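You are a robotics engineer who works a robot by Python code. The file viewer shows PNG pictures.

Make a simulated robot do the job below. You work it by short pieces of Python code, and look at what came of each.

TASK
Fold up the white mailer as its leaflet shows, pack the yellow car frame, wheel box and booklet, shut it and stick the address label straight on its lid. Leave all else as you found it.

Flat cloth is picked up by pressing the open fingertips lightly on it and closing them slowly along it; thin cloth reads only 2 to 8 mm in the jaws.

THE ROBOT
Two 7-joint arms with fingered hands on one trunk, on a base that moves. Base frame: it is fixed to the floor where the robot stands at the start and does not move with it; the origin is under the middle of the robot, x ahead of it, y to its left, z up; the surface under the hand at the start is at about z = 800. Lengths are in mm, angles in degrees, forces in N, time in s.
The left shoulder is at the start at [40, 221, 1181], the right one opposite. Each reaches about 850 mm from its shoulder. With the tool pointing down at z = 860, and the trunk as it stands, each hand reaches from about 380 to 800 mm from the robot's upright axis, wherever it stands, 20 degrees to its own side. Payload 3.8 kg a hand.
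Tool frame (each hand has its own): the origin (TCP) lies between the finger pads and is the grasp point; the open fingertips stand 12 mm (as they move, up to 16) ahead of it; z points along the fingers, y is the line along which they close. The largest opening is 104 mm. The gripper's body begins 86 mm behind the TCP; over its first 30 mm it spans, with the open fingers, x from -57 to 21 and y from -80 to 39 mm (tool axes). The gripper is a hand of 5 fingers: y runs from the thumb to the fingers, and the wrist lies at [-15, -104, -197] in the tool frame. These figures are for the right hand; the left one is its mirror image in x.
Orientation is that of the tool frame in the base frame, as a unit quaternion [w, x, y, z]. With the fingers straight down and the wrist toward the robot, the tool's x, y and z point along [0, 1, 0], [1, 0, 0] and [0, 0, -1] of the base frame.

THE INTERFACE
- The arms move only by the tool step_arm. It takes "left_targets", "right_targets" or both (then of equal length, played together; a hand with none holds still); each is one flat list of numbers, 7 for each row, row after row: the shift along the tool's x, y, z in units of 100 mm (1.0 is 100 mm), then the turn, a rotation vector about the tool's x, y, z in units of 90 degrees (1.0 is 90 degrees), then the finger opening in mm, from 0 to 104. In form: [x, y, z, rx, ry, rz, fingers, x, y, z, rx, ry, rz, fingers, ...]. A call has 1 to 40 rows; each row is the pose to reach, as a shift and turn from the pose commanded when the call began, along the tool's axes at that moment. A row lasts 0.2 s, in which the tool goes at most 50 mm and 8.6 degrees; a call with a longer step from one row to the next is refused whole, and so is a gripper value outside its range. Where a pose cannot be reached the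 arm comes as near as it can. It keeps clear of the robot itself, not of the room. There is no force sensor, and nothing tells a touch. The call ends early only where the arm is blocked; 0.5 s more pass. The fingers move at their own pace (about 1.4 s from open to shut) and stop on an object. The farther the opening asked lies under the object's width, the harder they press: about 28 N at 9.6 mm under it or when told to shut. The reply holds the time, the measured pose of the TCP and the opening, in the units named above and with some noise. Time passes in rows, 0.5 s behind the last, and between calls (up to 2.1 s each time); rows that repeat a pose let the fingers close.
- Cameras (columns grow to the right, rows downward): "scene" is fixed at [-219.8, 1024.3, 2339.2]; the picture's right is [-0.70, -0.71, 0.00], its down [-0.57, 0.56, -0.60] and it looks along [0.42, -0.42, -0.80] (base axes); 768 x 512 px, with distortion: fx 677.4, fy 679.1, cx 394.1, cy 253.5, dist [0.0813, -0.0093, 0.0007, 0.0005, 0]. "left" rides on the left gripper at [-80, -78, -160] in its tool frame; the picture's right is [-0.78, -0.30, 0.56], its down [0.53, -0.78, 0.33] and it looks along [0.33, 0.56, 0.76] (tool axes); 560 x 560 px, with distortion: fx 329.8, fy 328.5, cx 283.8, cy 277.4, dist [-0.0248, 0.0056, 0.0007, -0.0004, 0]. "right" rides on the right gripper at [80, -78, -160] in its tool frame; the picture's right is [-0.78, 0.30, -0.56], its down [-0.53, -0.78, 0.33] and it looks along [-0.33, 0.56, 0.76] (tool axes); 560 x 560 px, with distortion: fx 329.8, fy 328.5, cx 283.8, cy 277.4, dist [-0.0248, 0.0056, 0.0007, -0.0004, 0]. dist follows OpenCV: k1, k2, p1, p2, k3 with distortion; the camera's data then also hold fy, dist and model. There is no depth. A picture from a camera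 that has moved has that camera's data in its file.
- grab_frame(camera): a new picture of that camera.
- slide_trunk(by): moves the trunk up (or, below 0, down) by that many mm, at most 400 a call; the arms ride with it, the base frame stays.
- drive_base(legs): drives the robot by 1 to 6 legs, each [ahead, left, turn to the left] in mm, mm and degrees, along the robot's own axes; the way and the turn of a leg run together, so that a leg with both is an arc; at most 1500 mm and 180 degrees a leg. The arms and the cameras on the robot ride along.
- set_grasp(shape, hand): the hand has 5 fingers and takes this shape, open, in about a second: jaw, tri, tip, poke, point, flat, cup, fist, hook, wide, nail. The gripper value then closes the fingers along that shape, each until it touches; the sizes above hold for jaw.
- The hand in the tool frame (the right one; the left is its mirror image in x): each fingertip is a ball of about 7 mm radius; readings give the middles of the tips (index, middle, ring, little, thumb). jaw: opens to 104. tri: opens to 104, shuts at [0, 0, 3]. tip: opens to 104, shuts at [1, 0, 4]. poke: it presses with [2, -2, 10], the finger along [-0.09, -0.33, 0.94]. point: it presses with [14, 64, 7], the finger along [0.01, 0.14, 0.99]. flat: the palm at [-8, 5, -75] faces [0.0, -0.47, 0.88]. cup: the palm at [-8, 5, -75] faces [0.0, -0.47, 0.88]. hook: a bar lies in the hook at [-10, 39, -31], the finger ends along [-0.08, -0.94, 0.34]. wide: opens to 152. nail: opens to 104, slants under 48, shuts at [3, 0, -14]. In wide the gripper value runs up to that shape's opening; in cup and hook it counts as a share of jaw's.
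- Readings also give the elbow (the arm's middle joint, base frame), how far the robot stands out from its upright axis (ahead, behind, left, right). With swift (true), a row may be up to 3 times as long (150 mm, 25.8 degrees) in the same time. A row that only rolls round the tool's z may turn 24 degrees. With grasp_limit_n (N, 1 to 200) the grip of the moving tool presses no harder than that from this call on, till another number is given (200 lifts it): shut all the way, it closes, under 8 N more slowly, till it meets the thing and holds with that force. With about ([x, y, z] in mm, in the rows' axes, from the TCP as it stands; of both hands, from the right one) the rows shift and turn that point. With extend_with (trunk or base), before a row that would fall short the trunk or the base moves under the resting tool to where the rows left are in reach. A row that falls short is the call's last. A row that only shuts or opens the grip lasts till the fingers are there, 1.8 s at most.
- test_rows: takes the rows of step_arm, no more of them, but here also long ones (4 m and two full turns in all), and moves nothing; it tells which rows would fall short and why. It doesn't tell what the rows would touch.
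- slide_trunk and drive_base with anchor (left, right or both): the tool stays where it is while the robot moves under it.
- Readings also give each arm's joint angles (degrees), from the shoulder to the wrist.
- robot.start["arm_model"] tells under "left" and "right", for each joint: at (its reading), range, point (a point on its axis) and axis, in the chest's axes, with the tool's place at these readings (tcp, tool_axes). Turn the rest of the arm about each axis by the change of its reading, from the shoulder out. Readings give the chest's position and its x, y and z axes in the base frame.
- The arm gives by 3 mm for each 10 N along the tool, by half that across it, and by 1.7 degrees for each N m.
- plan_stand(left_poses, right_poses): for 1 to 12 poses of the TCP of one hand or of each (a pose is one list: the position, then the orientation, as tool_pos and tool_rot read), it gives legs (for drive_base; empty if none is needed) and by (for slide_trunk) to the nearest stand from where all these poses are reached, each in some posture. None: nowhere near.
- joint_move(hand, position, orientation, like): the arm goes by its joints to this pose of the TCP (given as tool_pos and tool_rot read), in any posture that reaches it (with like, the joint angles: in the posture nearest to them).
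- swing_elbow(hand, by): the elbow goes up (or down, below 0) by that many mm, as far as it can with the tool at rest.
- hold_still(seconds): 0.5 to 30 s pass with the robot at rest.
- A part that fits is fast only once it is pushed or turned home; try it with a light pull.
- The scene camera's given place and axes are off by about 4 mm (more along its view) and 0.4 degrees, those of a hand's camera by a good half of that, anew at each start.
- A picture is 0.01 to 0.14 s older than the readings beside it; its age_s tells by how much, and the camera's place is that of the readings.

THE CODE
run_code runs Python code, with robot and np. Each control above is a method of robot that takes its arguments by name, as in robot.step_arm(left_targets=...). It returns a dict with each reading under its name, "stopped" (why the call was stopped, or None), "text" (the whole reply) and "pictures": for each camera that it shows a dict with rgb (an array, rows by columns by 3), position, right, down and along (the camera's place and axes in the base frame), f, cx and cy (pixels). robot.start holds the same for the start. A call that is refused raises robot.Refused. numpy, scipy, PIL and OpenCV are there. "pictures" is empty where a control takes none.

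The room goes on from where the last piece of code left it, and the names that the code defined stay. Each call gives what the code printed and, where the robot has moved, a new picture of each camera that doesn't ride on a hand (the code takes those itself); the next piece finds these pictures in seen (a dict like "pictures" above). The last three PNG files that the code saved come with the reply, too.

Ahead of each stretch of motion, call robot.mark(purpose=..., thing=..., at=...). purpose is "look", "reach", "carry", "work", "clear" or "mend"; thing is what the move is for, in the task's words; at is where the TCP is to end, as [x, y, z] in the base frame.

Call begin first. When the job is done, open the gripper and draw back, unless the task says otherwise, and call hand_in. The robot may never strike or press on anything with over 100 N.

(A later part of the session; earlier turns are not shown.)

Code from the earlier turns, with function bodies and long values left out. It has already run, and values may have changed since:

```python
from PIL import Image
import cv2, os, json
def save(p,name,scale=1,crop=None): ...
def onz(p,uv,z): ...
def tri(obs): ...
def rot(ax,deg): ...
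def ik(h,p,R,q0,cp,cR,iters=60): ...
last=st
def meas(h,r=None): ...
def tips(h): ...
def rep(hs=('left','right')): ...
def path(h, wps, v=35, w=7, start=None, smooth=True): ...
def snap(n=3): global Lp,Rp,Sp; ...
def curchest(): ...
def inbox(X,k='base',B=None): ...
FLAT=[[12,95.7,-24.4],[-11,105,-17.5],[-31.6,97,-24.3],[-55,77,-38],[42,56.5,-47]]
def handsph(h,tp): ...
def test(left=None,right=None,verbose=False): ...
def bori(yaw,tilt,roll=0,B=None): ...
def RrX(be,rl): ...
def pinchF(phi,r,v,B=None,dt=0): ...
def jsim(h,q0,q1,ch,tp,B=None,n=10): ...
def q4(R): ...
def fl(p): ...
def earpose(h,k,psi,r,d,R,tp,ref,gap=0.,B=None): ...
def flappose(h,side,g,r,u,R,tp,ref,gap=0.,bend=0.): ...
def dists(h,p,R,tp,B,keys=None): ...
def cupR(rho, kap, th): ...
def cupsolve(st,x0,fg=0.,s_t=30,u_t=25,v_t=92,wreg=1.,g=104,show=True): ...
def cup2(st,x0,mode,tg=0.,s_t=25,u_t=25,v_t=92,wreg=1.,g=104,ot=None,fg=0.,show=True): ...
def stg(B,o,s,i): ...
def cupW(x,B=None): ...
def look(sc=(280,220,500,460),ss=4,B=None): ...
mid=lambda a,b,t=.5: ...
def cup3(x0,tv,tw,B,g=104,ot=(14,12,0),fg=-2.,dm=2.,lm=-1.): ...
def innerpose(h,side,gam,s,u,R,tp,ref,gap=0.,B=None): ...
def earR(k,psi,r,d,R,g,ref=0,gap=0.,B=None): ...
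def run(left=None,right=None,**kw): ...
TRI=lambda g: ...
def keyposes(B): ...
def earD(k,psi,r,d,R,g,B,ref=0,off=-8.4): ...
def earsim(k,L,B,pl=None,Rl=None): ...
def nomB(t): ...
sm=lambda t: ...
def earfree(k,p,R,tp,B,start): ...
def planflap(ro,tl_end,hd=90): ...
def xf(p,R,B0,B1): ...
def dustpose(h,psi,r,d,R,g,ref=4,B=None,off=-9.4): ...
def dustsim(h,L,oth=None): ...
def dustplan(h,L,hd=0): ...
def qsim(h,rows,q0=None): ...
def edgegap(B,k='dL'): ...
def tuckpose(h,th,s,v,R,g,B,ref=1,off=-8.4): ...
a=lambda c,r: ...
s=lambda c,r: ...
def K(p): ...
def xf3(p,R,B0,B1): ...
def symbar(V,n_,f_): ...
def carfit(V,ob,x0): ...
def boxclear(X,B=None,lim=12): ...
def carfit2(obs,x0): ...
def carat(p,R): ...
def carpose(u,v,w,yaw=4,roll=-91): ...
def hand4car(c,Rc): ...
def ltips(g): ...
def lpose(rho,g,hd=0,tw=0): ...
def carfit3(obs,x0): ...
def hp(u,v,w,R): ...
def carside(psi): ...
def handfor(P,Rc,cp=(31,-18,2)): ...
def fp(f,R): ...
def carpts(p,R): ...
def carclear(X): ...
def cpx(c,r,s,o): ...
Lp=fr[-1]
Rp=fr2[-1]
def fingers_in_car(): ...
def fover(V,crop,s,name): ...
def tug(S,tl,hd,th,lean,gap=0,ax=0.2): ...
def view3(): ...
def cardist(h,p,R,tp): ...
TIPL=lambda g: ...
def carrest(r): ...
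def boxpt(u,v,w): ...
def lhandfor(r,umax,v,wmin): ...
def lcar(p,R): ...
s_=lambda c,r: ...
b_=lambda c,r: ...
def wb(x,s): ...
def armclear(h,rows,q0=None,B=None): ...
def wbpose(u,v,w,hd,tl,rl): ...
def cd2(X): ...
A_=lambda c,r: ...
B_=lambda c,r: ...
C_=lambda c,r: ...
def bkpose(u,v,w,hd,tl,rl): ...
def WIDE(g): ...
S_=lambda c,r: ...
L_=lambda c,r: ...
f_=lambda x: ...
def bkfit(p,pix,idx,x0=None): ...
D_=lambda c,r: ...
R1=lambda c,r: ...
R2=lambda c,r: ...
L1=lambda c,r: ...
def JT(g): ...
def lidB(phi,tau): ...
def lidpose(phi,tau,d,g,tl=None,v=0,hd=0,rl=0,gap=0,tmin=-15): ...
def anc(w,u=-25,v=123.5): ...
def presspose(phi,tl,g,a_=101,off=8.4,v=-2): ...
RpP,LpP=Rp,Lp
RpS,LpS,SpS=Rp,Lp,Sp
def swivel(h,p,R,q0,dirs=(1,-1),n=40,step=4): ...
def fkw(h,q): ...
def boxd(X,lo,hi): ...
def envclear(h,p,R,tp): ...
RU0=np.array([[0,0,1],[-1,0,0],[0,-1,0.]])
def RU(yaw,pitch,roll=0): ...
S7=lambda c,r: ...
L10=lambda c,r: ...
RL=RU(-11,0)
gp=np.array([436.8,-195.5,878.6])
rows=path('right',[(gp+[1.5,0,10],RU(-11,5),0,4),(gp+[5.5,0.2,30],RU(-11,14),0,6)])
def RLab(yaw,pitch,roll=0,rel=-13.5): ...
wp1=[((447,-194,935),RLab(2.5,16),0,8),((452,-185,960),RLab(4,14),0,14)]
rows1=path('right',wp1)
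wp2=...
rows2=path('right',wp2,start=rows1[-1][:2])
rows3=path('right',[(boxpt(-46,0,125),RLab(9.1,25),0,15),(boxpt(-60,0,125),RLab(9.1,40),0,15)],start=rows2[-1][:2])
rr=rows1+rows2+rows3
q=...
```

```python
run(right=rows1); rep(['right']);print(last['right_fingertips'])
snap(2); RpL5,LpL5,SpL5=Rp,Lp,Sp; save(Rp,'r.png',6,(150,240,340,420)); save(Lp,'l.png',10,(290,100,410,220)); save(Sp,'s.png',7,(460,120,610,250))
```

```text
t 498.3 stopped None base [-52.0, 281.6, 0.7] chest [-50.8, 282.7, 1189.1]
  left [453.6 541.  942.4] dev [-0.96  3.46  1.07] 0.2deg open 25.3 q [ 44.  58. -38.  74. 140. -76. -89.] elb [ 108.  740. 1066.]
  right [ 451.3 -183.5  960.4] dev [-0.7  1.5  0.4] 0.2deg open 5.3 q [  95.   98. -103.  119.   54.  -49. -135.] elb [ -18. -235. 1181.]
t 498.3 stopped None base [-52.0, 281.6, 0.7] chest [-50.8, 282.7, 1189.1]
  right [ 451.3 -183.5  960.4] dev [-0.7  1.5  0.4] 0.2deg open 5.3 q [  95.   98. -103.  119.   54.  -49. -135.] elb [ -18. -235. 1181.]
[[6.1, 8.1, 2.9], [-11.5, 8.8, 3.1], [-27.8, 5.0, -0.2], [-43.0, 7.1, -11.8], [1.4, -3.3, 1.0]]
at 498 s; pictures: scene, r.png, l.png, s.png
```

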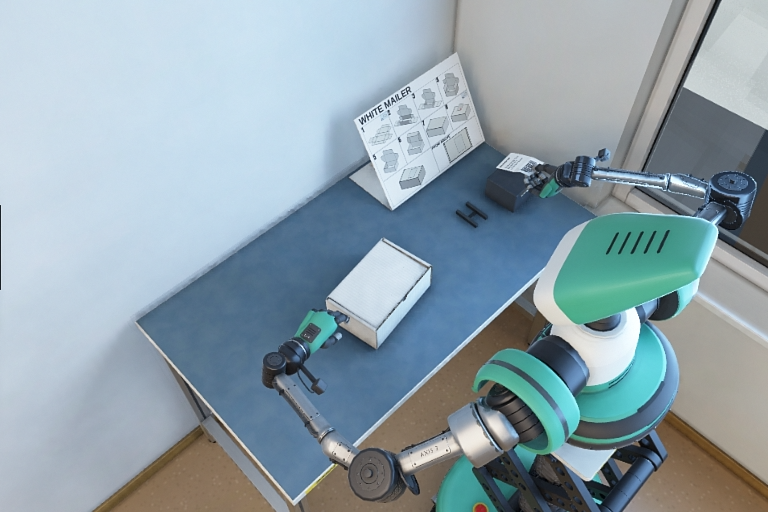

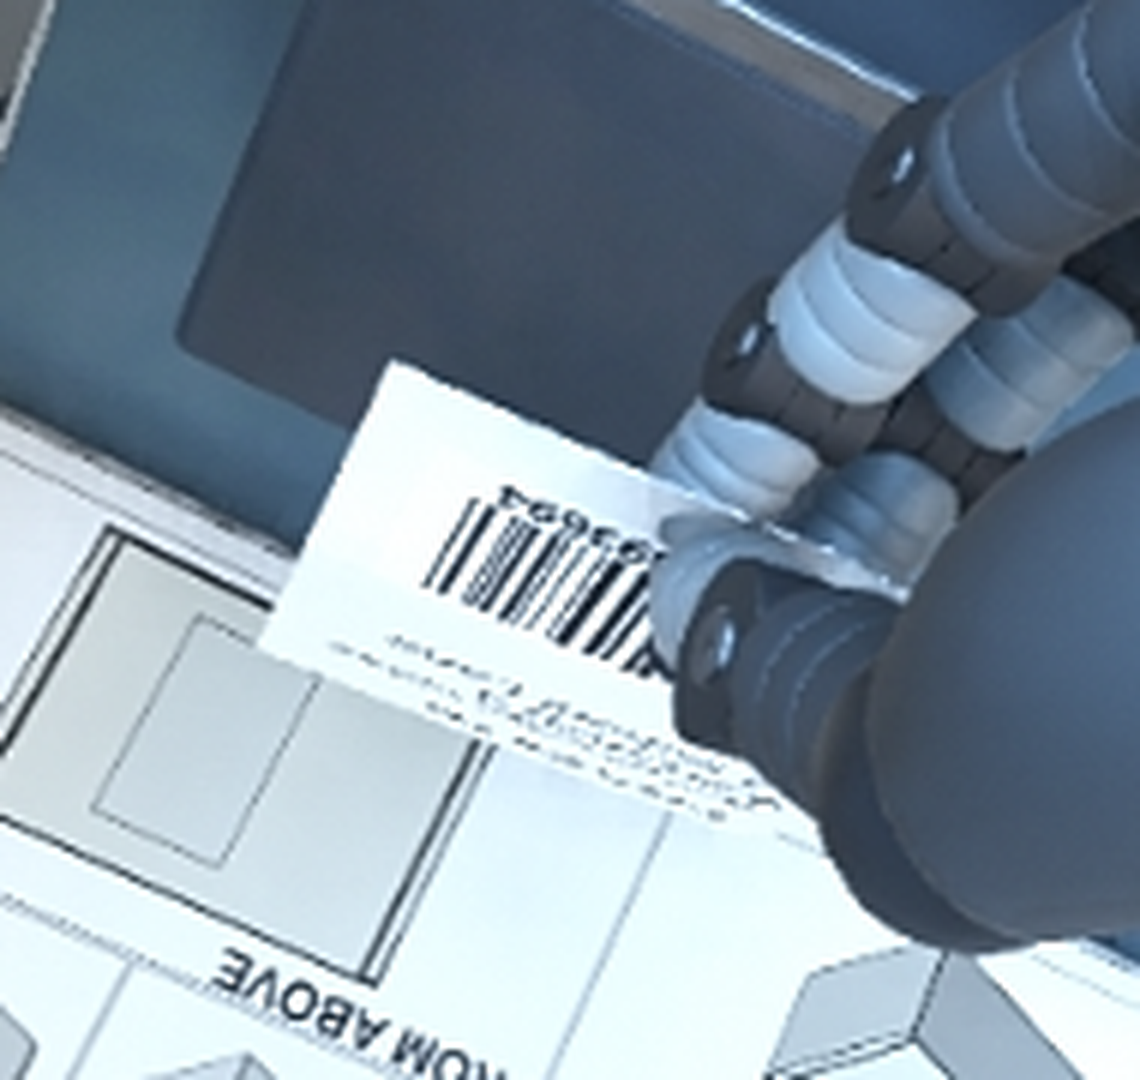

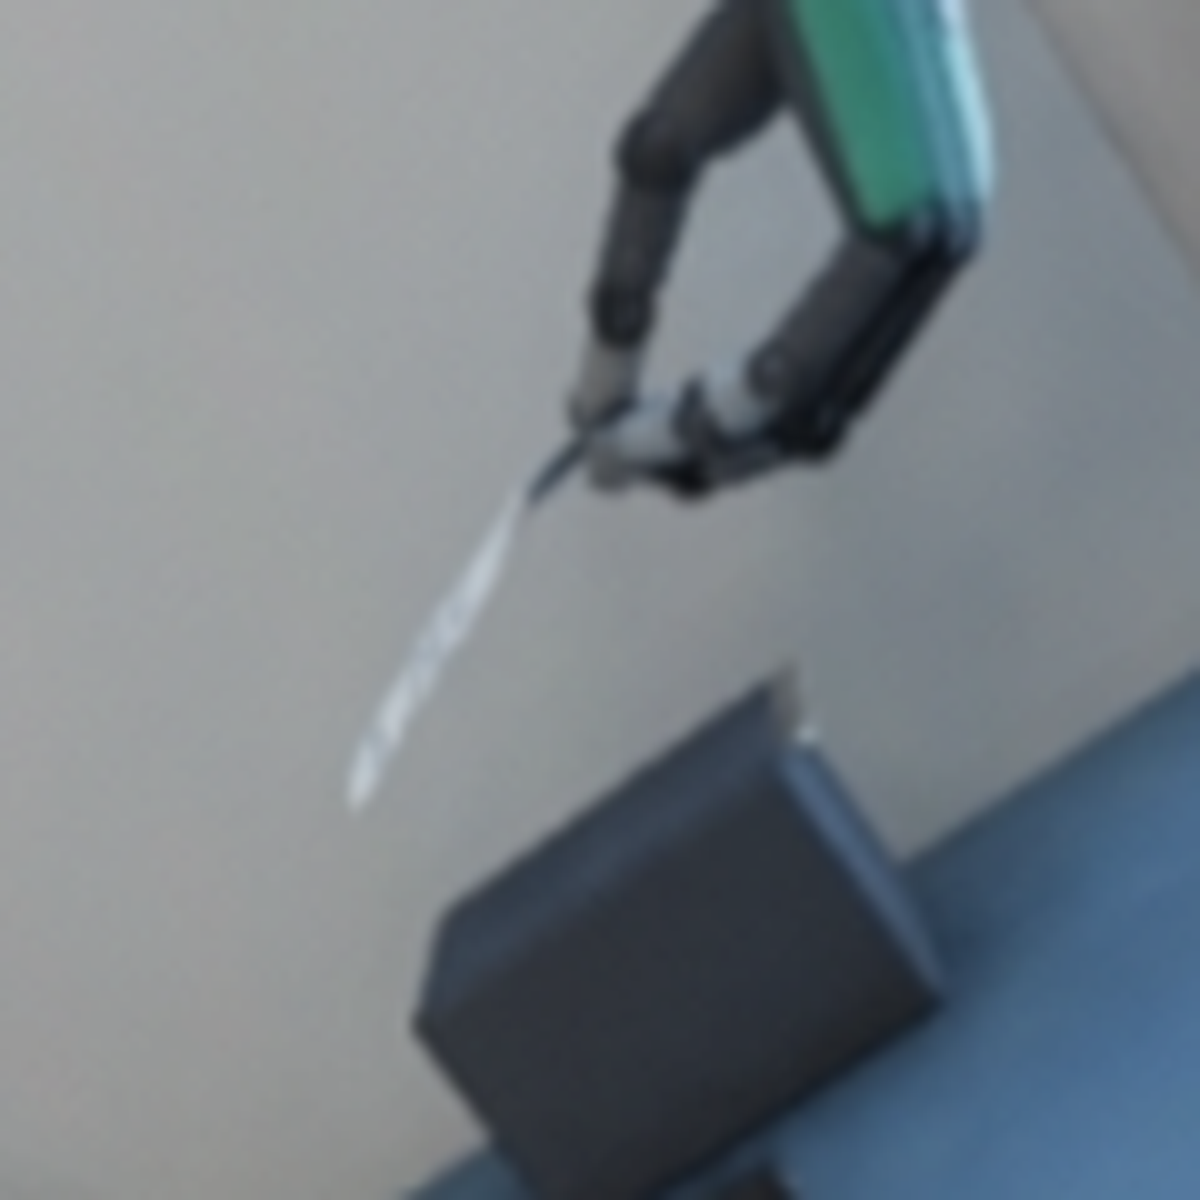

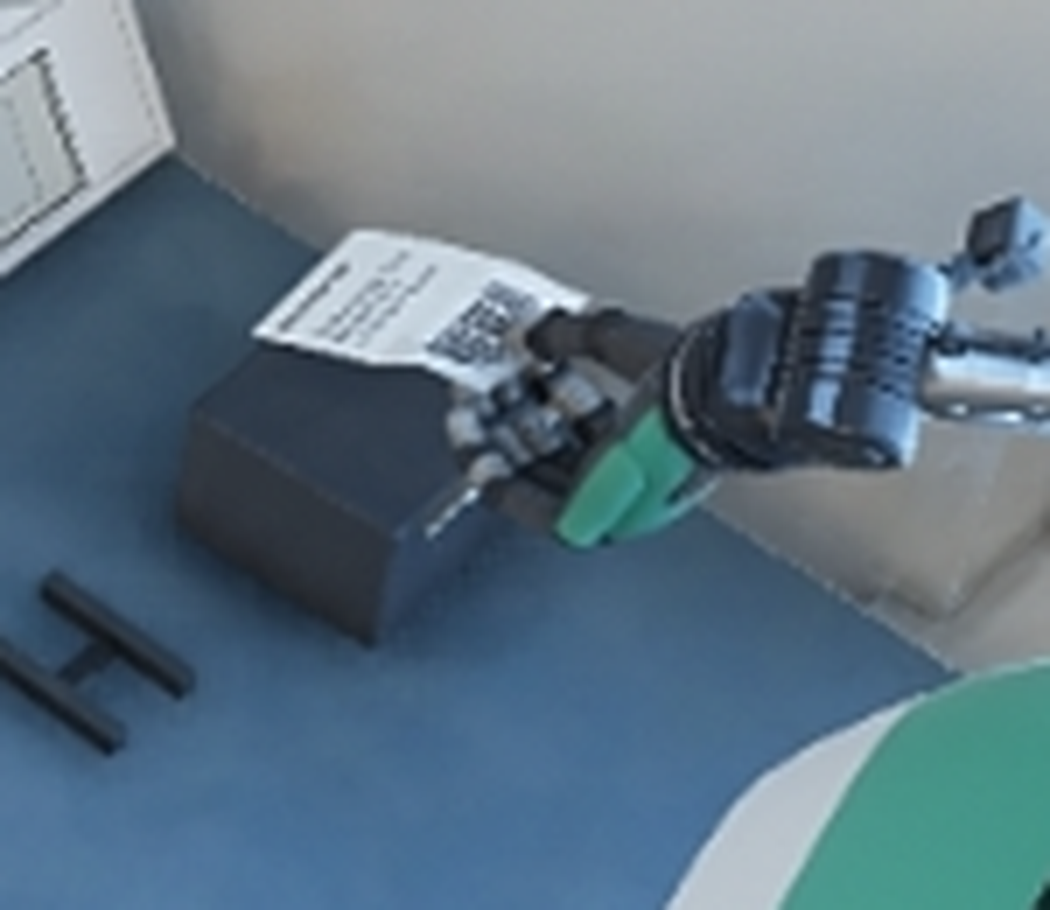

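```python
print(np.array(FLAT))
wp2=[((490,-40,978),RLab(14,10),0,32),((490,150,980),RLab(14,10),0,40),(boxpt(-52,-30,176),RLab(10,14),0,32),(boxpt(-50,0,166),RLab(9.1,16),0,14)]
rows2=path('right',wp2)
if test(right=rows2):
    run(right=rows2); rep(['right']);print(last['right_fingertips'])
    snap(3); RpL6,LpL6,SpL6=Rp,Lp,Sp; save(Rp,'r.png',4,(80,150,400,470)); save(Lp,'l.png',4,(150,100,470,400)); save(Sp,'s.png',8,(315,215,455,355))
```

```text
[[ 12.   95.7 -24.4]
 [-11.  105.  -17.5]
 [-31.6  97.  -24.3]
 [-55.   77.  -38. ]
 [ 42.   56.5 -47. ]]
right 18 rows: every row is in reach
t 502.3 stopped None base [-52.0, 281.7, 0.7] chest [-47.7, 283.3, 1183.8]
  left [453.6 541.3 942.3] dev [-0.96  3.76  0.97] 0.2deg open 25.3 q [ 44.  58. -38.  75. 140. -76. -89.] elb [ 106.  747. 1060.]
  right [461.5 350.3 967.7] dev [-1.75  0.4   0.4 ] 0.1deg open 4.2 q [ 90.   7. -94.  98.  46. -93. -85.] elb [ 282.   57. 1146.]
t 502.3 stopped None base [-52.0, 281.7, 0.7] chest [-47.7, 283.3, 1183.8]
  right [461.5 350.3 967.7] dev [-1.75  0.4   0.4 ] 0.1deg open 4.2 q [ 90.   7. -94.  98.  46. -93. -85.] elb [ 282.   57. 1146.]
[[5.3, 7.0, 3.6], [-10.9, 8.8, 2.7], [-27.8, 5.0, -0.2], [-43.0, 7.5, -12.4], [0.1, -3.5, 1.0]]
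at 502 s; pictures: scene, r.png, l.png, s.png
```

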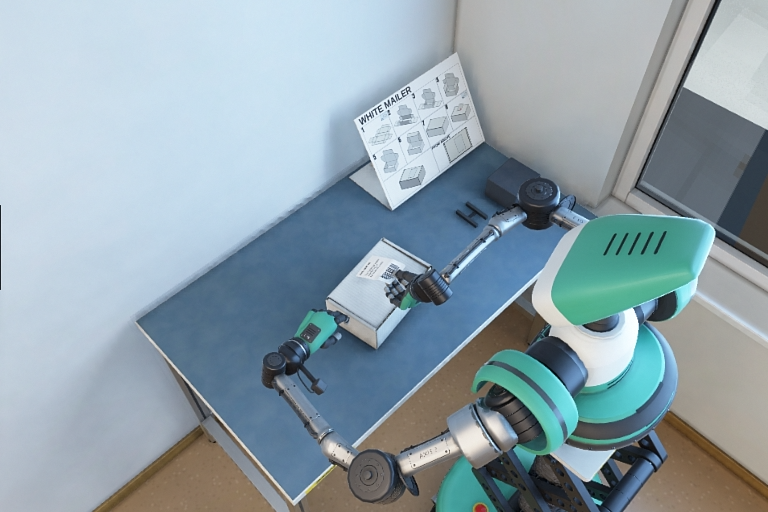

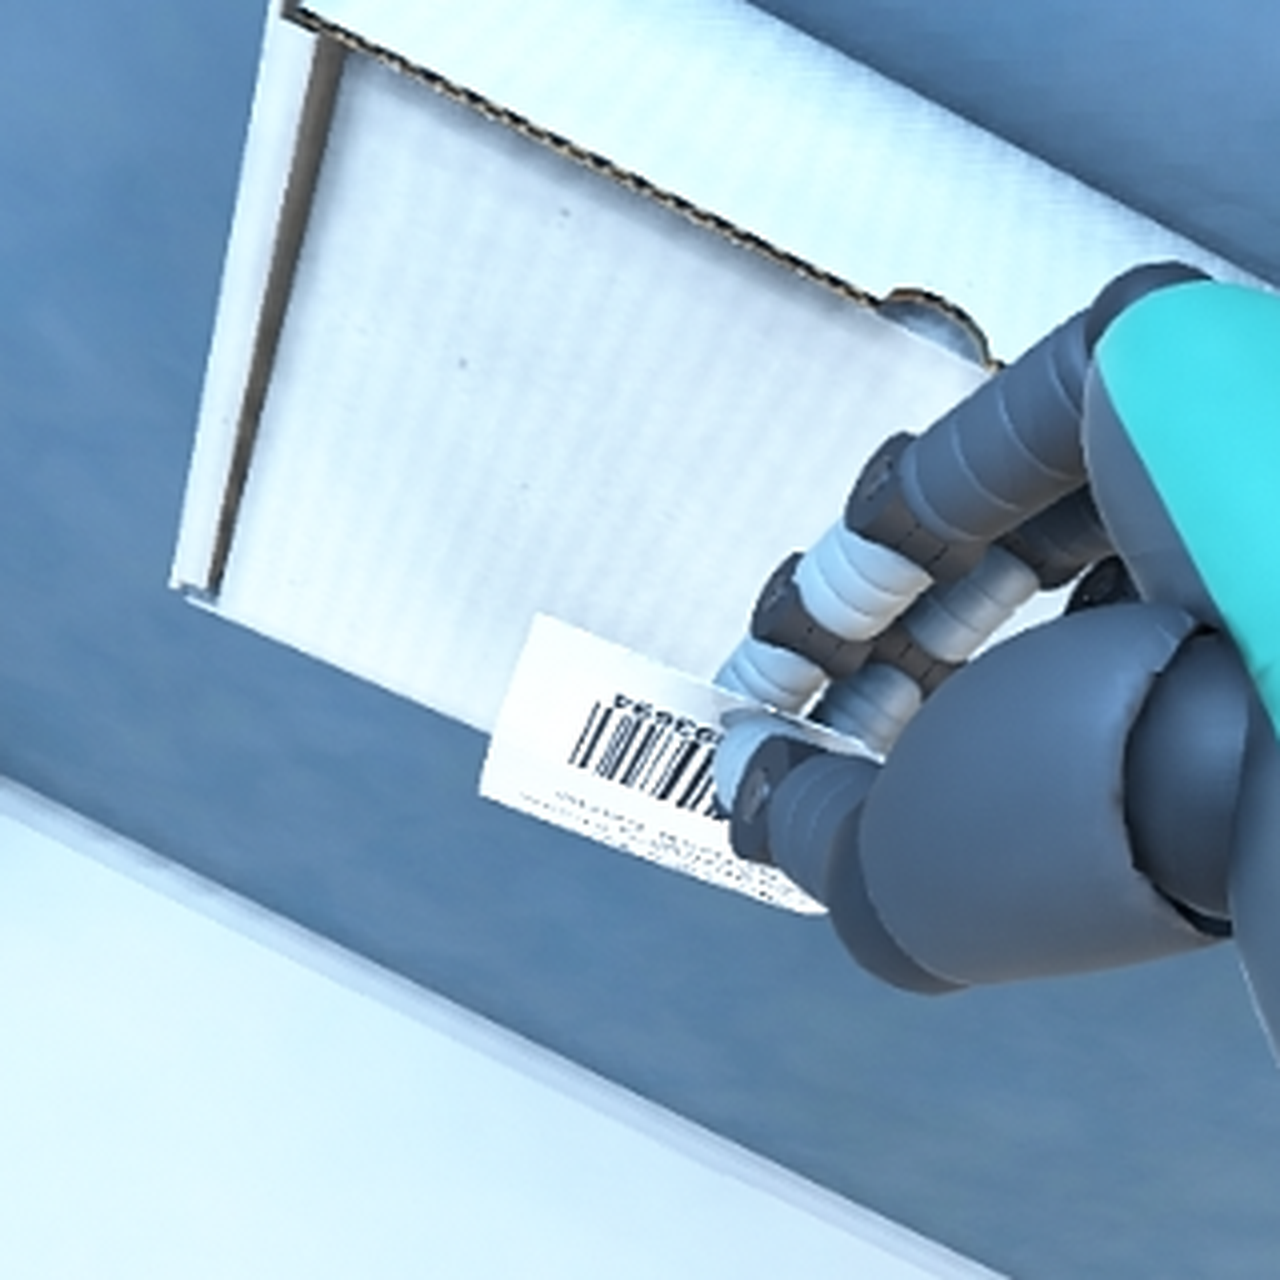

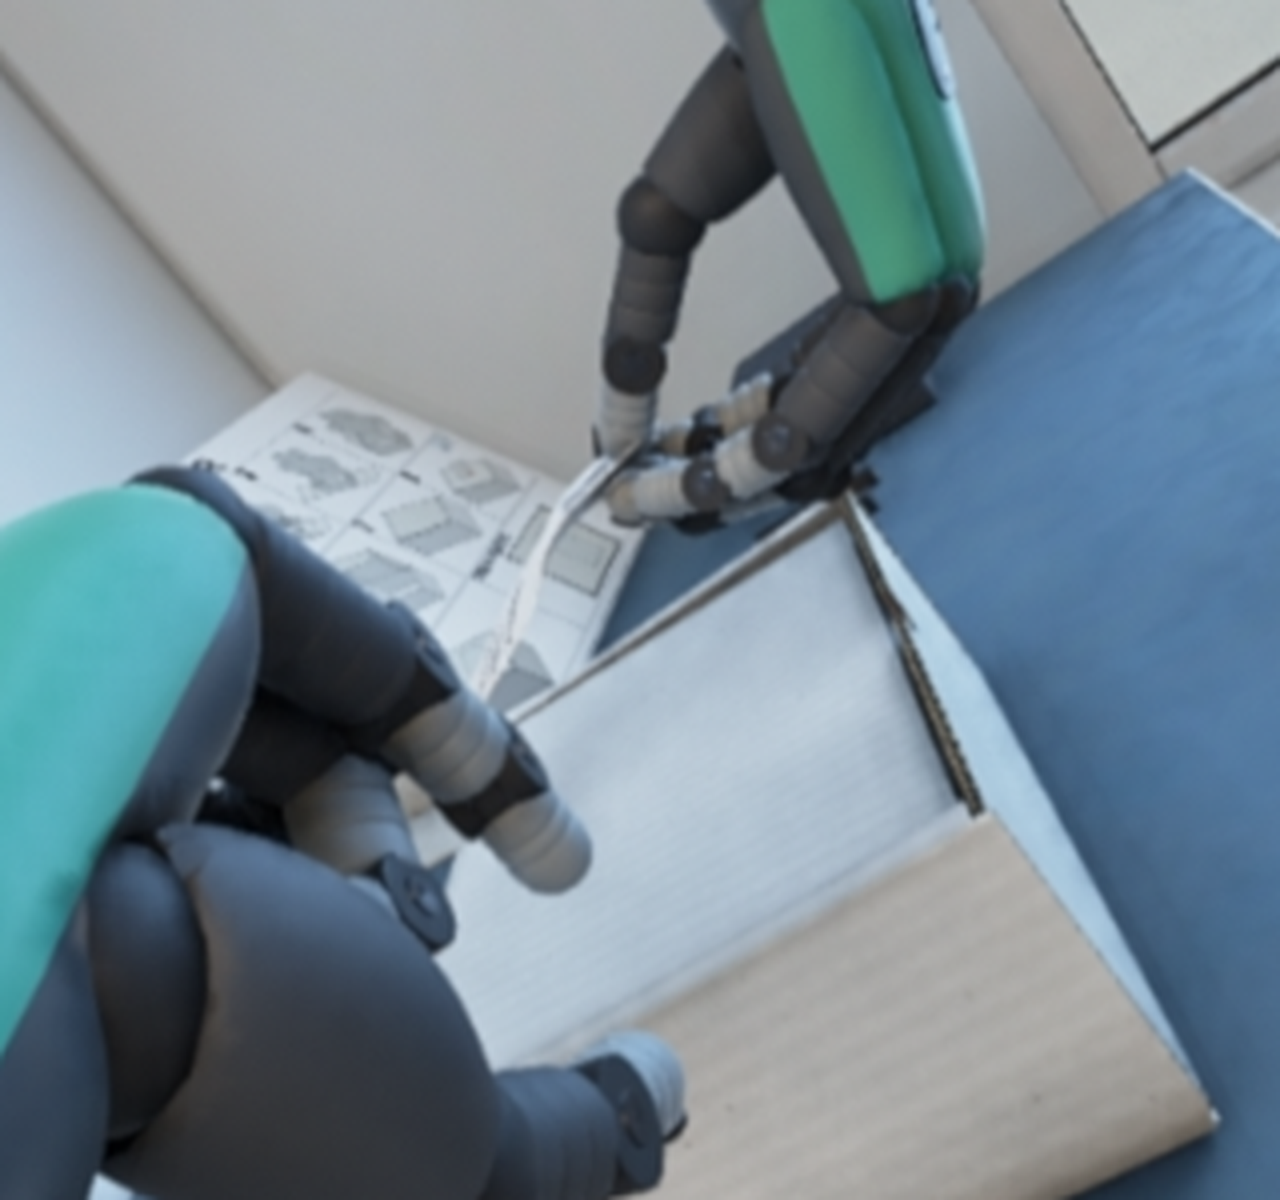

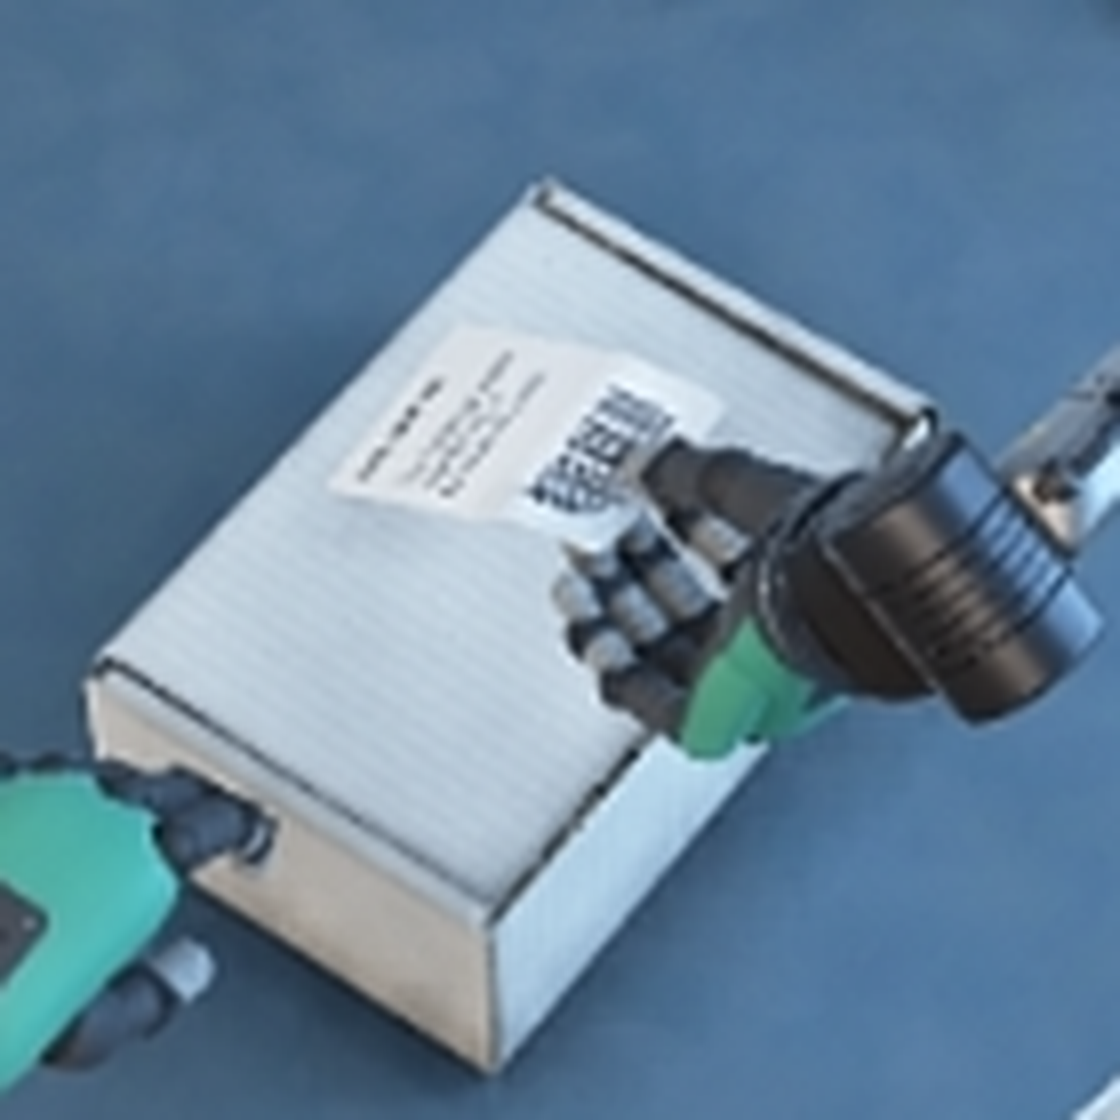

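```python
def enh(p,name,s,crop,lo=None,hi=None,gray=False):
    im=np.asarray(p['rgb']).astype(float)[crop[1]:crop[3],crop[0]:crop[2]]
    im=cv2.resize(im,None,fx=s,fy=s,interpolation=cv2.INTER_CUBIC)
    lo=np.percentile(im,15,axis=(0,1)) if lo is None else lo; hi=np.percentile(im,99.5,axis=(0,1)) if hi is None else hi
    Image.fromarray(((im-lo)/(hi-lo)*255).clip(0,255).astype(np.uint8)).save(name)
enh(Sp,'s.png',10,(320,230,440,340),lo=np.array([130,140,150]),hi=np.array([235,240,245]))
save(Rp,'r.png',10,(190,290,300,390)); save(Lp,'l.png',10,(250,190,330,300))
```

```text
at 502 s; pictures: s.png, r.png, l.png
```

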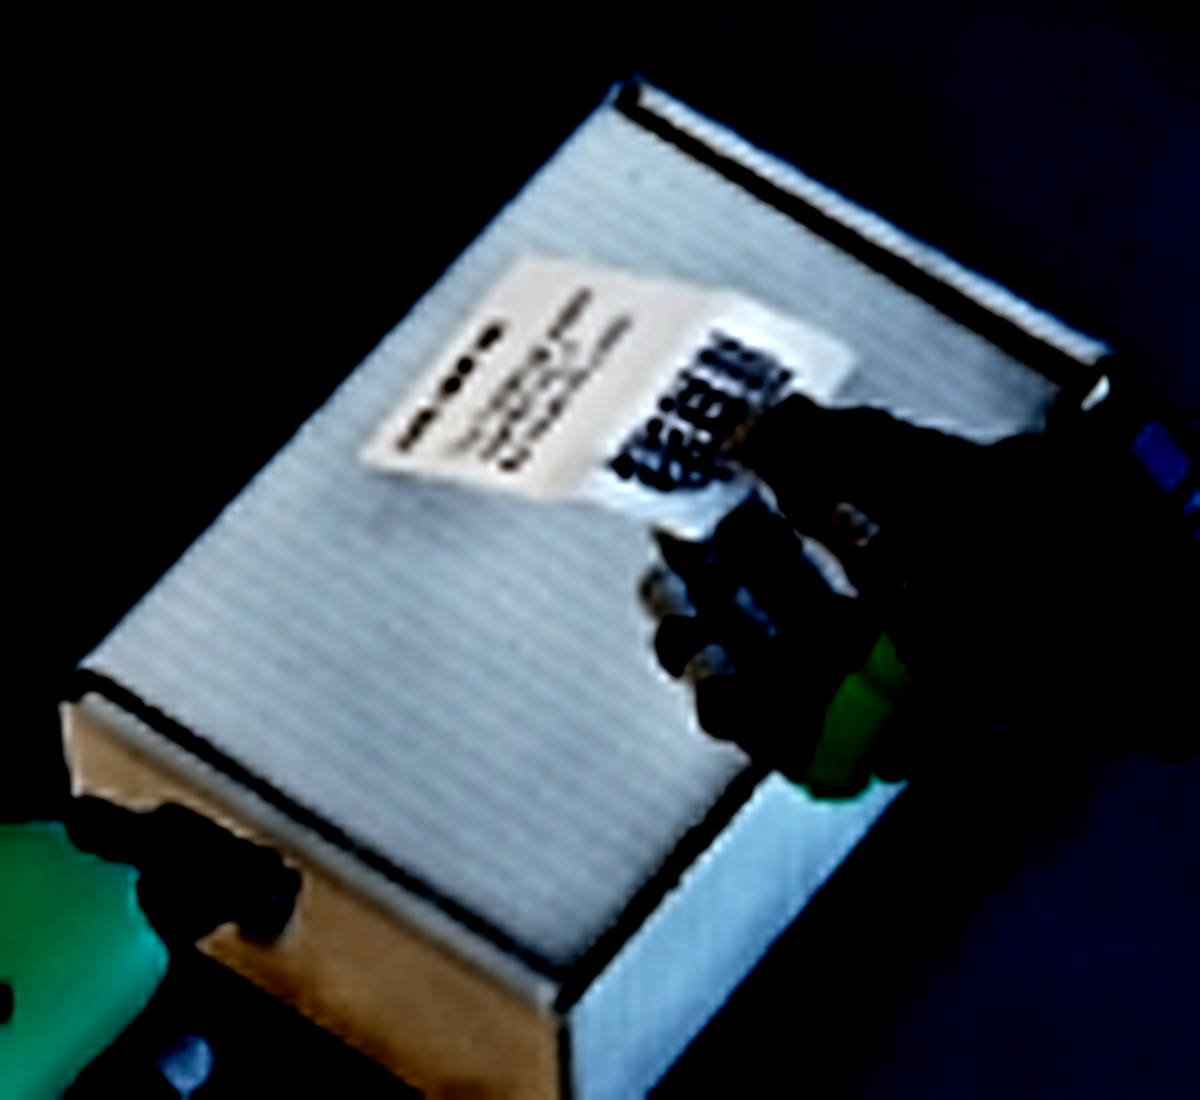

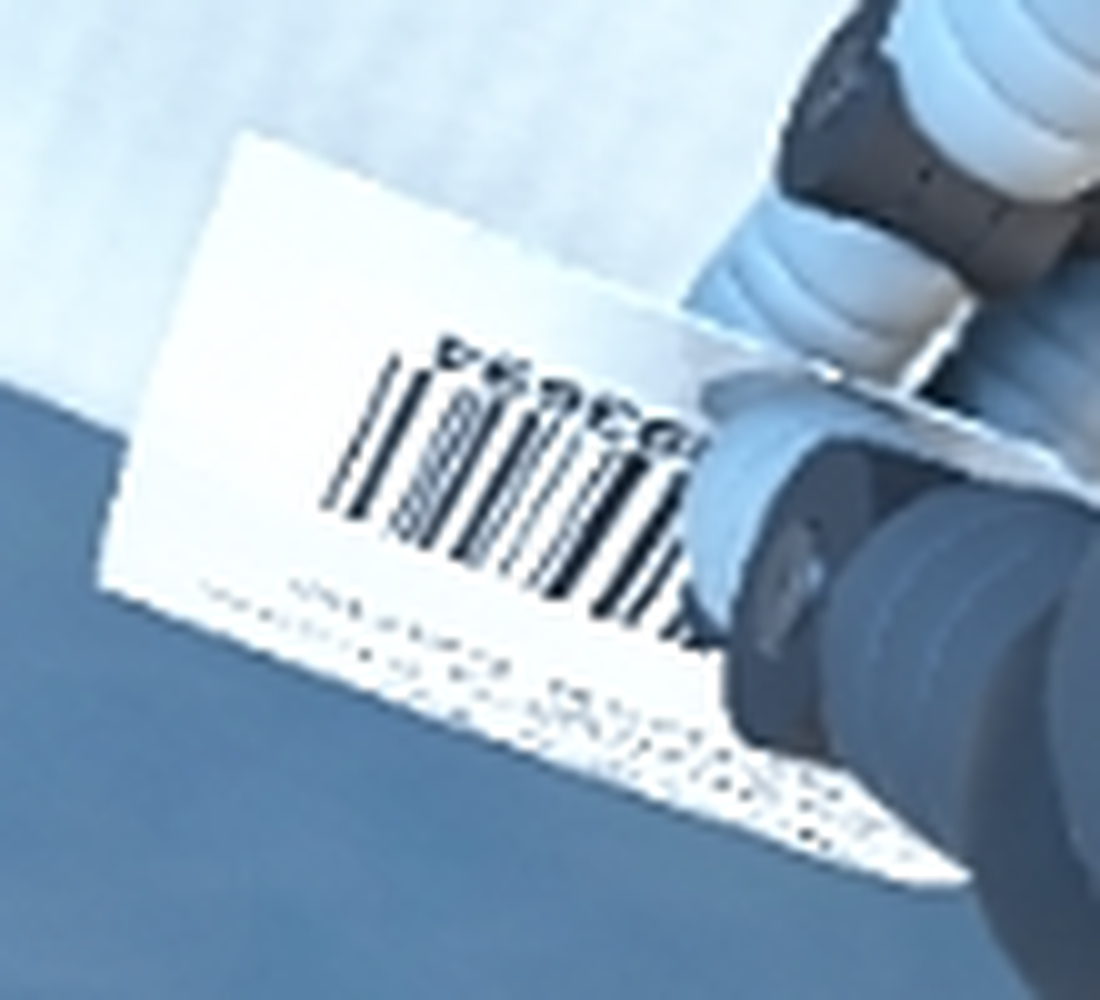

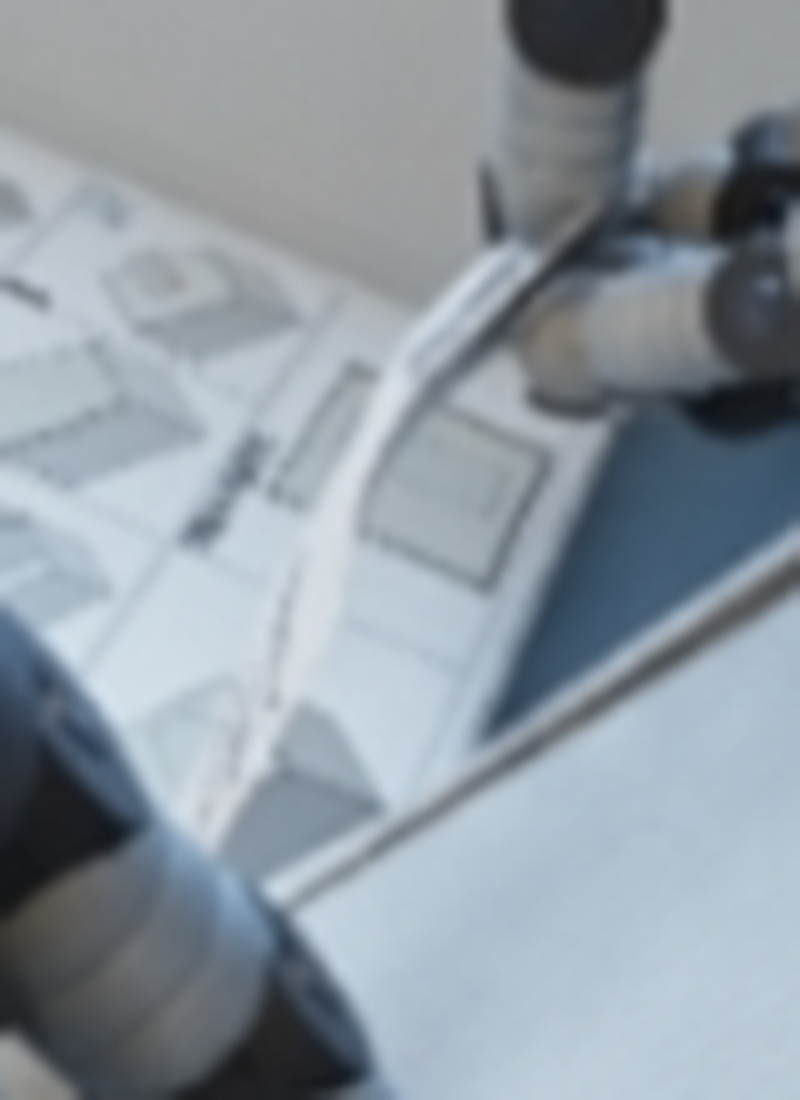

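```python
SS=lambda c,r: cpx(c,r,10,(320,230)); RR4=lambda c,r: cpx(c,r,4,(80,150)); RR10=lambda c,r: cpx(c,r,10,(190,290)); LL10=lambda c,r: cpx(c,r,10,(250,190))
print('lid by R', [inbox(onz(Rp,[RR4(*x)],z)[0]).round(1) for x,z in (((217,612),890.7),((345,52),885),((935,335),885),((487,731),890.7))])
print('rim by R', [inbox(onz(Rp,[RR4(*x)],z)[0]).round(1) for x,z in (((172,584),890.7),((288,12),889.3),((880,302),889.3),((990,368),889.3))])
print('lid by S', [inbox(onz(Sp,[SS(*x)],z)[0]).round(1) for x,z in (((605,107),890.7),((80,665),890.7),((556,975),885),((1062,388),885))])
print('lid by RpS', [inbox(onz(RpS,[C_(*x)],z)[0]).round(1) for x,z in (((250,273),890.7),((2,510),885),((585,507),890.7),((281,677),889.3),((343,702),889.3))])
D3=lambda c,r: cpx(c,r,3,(0,60))
print('lid by RpP', [inbox(onz(RpP,[D3(*x)],z)[0]).round(1) for x,z in (((625,96),890.7),((212,607),885),((1143,1103),885),((1085,470),890.7),((716,905),889.3),((812,955),889.3))])
for k,o in {'farR':[(Rp,RR10(98,585)),(Sp,SS(525,253))],'farL':[(Rp,RR10(915,887)),(Sp,SS(358,462))],'nearR':[(Rp,RR10(243,128)),(Sp,SS(862,355))],'nearL':[(Lp,LL10(600,205)),(Sp,SS(692,543))],'lidBR':[(Rp,RR4(217,612)),(Sp,SS(605,107))]}.items():
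    X,e=tri(o);print(k,inbox(X).round(1),e)
print(inbox(meas('right')[0]))
```

```text
lid by R [array([  86.2, -108.9,   89.4]), array([ -70. , -111.7,   83.7]), array([-74.5,   3.1,  83.7]), array([ 85.5, -37. ,  89.4])]
rim by R [array([  83.3, -120.9,   89.4]), array([ -74.5, -120.8,   88. ]), array([-77.8,  -9.4,  88. ]), array([-76.3,  14.1,  88. ])]
lid by S [array([  79.2, -109.1,   89.4]), array([ 78.9, 114.5,  89.4]), array([-72.6, 112.4,  83.7]), array([ -72.2, -109.3,   83.7])]
lid by RpS [array([ 76.4, 115.3,  89.4]), array([-72.9, 113.3,  83.7]), array([ 80.3, -82.2,  89.4]), array([-81.3,  12.1,  88. ]), array([-79.1, -11.8,  88. ])]
lid by RpP [array([ 77.5, 114.9,  89.4]), array([-74.7, 113.2,  83.7]), array([ -72.6, -112.6,   83.7]), array([ 80.9, -39.7,  89.4]), array([-79.7,  12.2,  88. ]), array([-79.5, -11. ,  88. ])]
farR [ 46.9 -33.  131.8] [0.3, 0.3]
farL [ 42.8  42.7 128.9] [0.8, 0.8]
nearR [-56.4 -38.5 167.2] [1.3, 1.3]
nearL [-58.3  35.1 170. ] [0.2, 0.2]
lidBR [  76.5 -106.1   95.7] [0.7, 0.7]
[-51.66   0.67 166.4 ]
at 502 s; pictures: none, as the robot has not moved
```

```python
RT=bori(-90,0)
pL,RLr=meas('right')
far=boxpt(46,3,126); ft=RLr.T@(far-pL)   # far-edge centre in the tool frame
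def labpose(u,v,w,yaw,pitch,roll=0):
    R=RLab(yaw,pitch,roll);return boxpt(u,v,w)-R@ft,R
for pt in (16,20,24):
    p,R=labpose(62,1.3,89,7.4,pt,1.5);print(pt,inbox(p).round(1),envclear('right',p,R,JT(0))['box'],envclear('right',p,R,JT(16))['box'])
rowsL=path('left',[(boxpt(10,150,150),bori(-90,20),34,20),(boxpt(46,95,140),RT,34,20)],w=6)
rl2=path('left',[(boxpt(50,1,125),RT,34,25),(boxpt(50,1,96),RT,34,25),(boxpt(-50,1,96),RT,34,25)],start=rowsL[-1][:2])
print(qsim('left',rowsL+rl2));test(left=rowsL+rl2)
def handgap(pl,Rl,tl,pr,Rr,tr):
    A,NA=handsph('left',tl);B_,NB=handsph('right',tr);XA=A[:,:3]@Rl.T+pl;XB=B_[:,:3]@Rr.T+pr
    D=np.linalg.norm(XA[:,None]-XB[None],axis=2)-A[:,3][:,None]-B_[:,3][None];i,j=np.unravel_index(D.argmin(),D.shape);return round(D.min()),str(NA[i]),str(NB[j])
p,R=labpose(62,1.3,89,7.4,20,1.5)
for u in (50,25): print(handgap(boxpt(u,1,98),RT,TIPL(34),p,R,JT(16)))
```

```text
16 [-35.8   1.5 129.1] 3 -2
20 [-32.8   1.4 135.9] 13 8
24 [-29.3   1.3 142.3] 22 17
('emax 0 mmin 34 dq 11', array([ 72.,  40., -71.,  90.,  94., -63., -40.]))
left 16 rows: every row is in reach
(26, 'little3', 'thumb3')
(4, 'little3', 'thumb3')
at 502 s; pictures: scene
```

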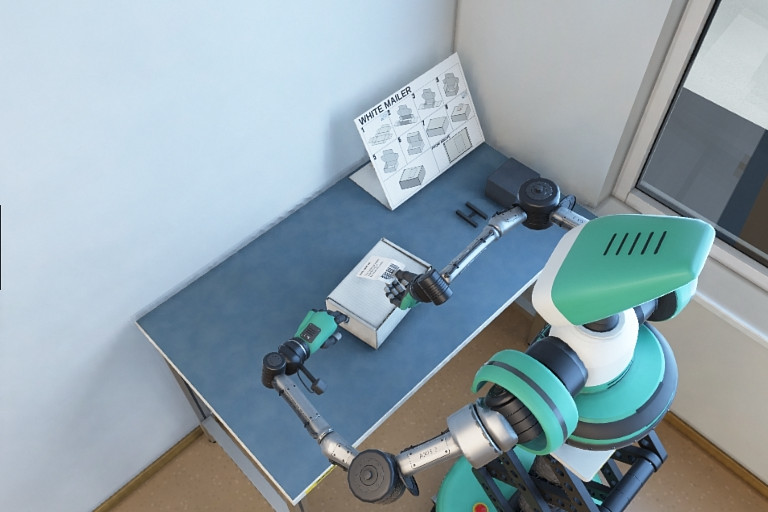

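```python
p,R=labpose(62,1.3,98,7.4,20,1.5)
rowsR=path('right',[(p,R,0,5)],w=3)
rowsL=path('left',[(boxpt(10,155,150),bori(-90,20),34,18),(boxpt(46,105,140),RT,34,18)],w=6)
print(len(rowsR),len(rowsL))
run(left=rowsL,right=rowsR); rep()
snap(3); RpL7,LpL7,SpL7=Rp,Lp,Sp; save(Rp,'r.png',4,(80,150,400,470)); enh(Lp,'l.png',4,(150,60,470,360),lo=np.array([60,60,60]),hi=np.array([235,240,245])); enh(Sp,'s.png',10,(320,230,440,340),lo=np.array([130,140,150]),hi=np.array([235,240,245]))
```

```text
6 7
t 504.5 stopped None base [-52.0, 281.7, 0.7] chest [-48.2, 283.3, 1185.8]
  left [540.  469.5 941.6] dev [-1.37  0.69  0.3 ] 0.2deg open 33.7 q [ 76.  38. -61.  65. 100. -78. -61.] elb [ 225.  665. 1110.]
  right [480.3 355.4 946.9] dev [0.25 1.41 0.75] 0.2deg open 5.0 q [ 88.   5. -93.  90.  49. -90. -88.] elb [ 285.   68. 1139.]
t 504.5 stopped None base [-52.0, 281.7, 0.7] chest [-48.2, 283.3, 1185.8]
  left [540.  469.5 941.6] dev [-1.37  0.69  0.3 ] 0.2deg open 33.7 q [ 76.  38. -61.  65. 100. -78. -61.] elb [ 225.  665. 1110.]
  right [480.3 355.4 946.9] dev [0.25 1.41 0.75] 0.2deg open 5.0 q [ 88.   5. -93.  90.  49. -90. -88.] elb [ 285.   68. 1139.]
at 505 s; pictures: scene, r.png, l.png, s.png
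```

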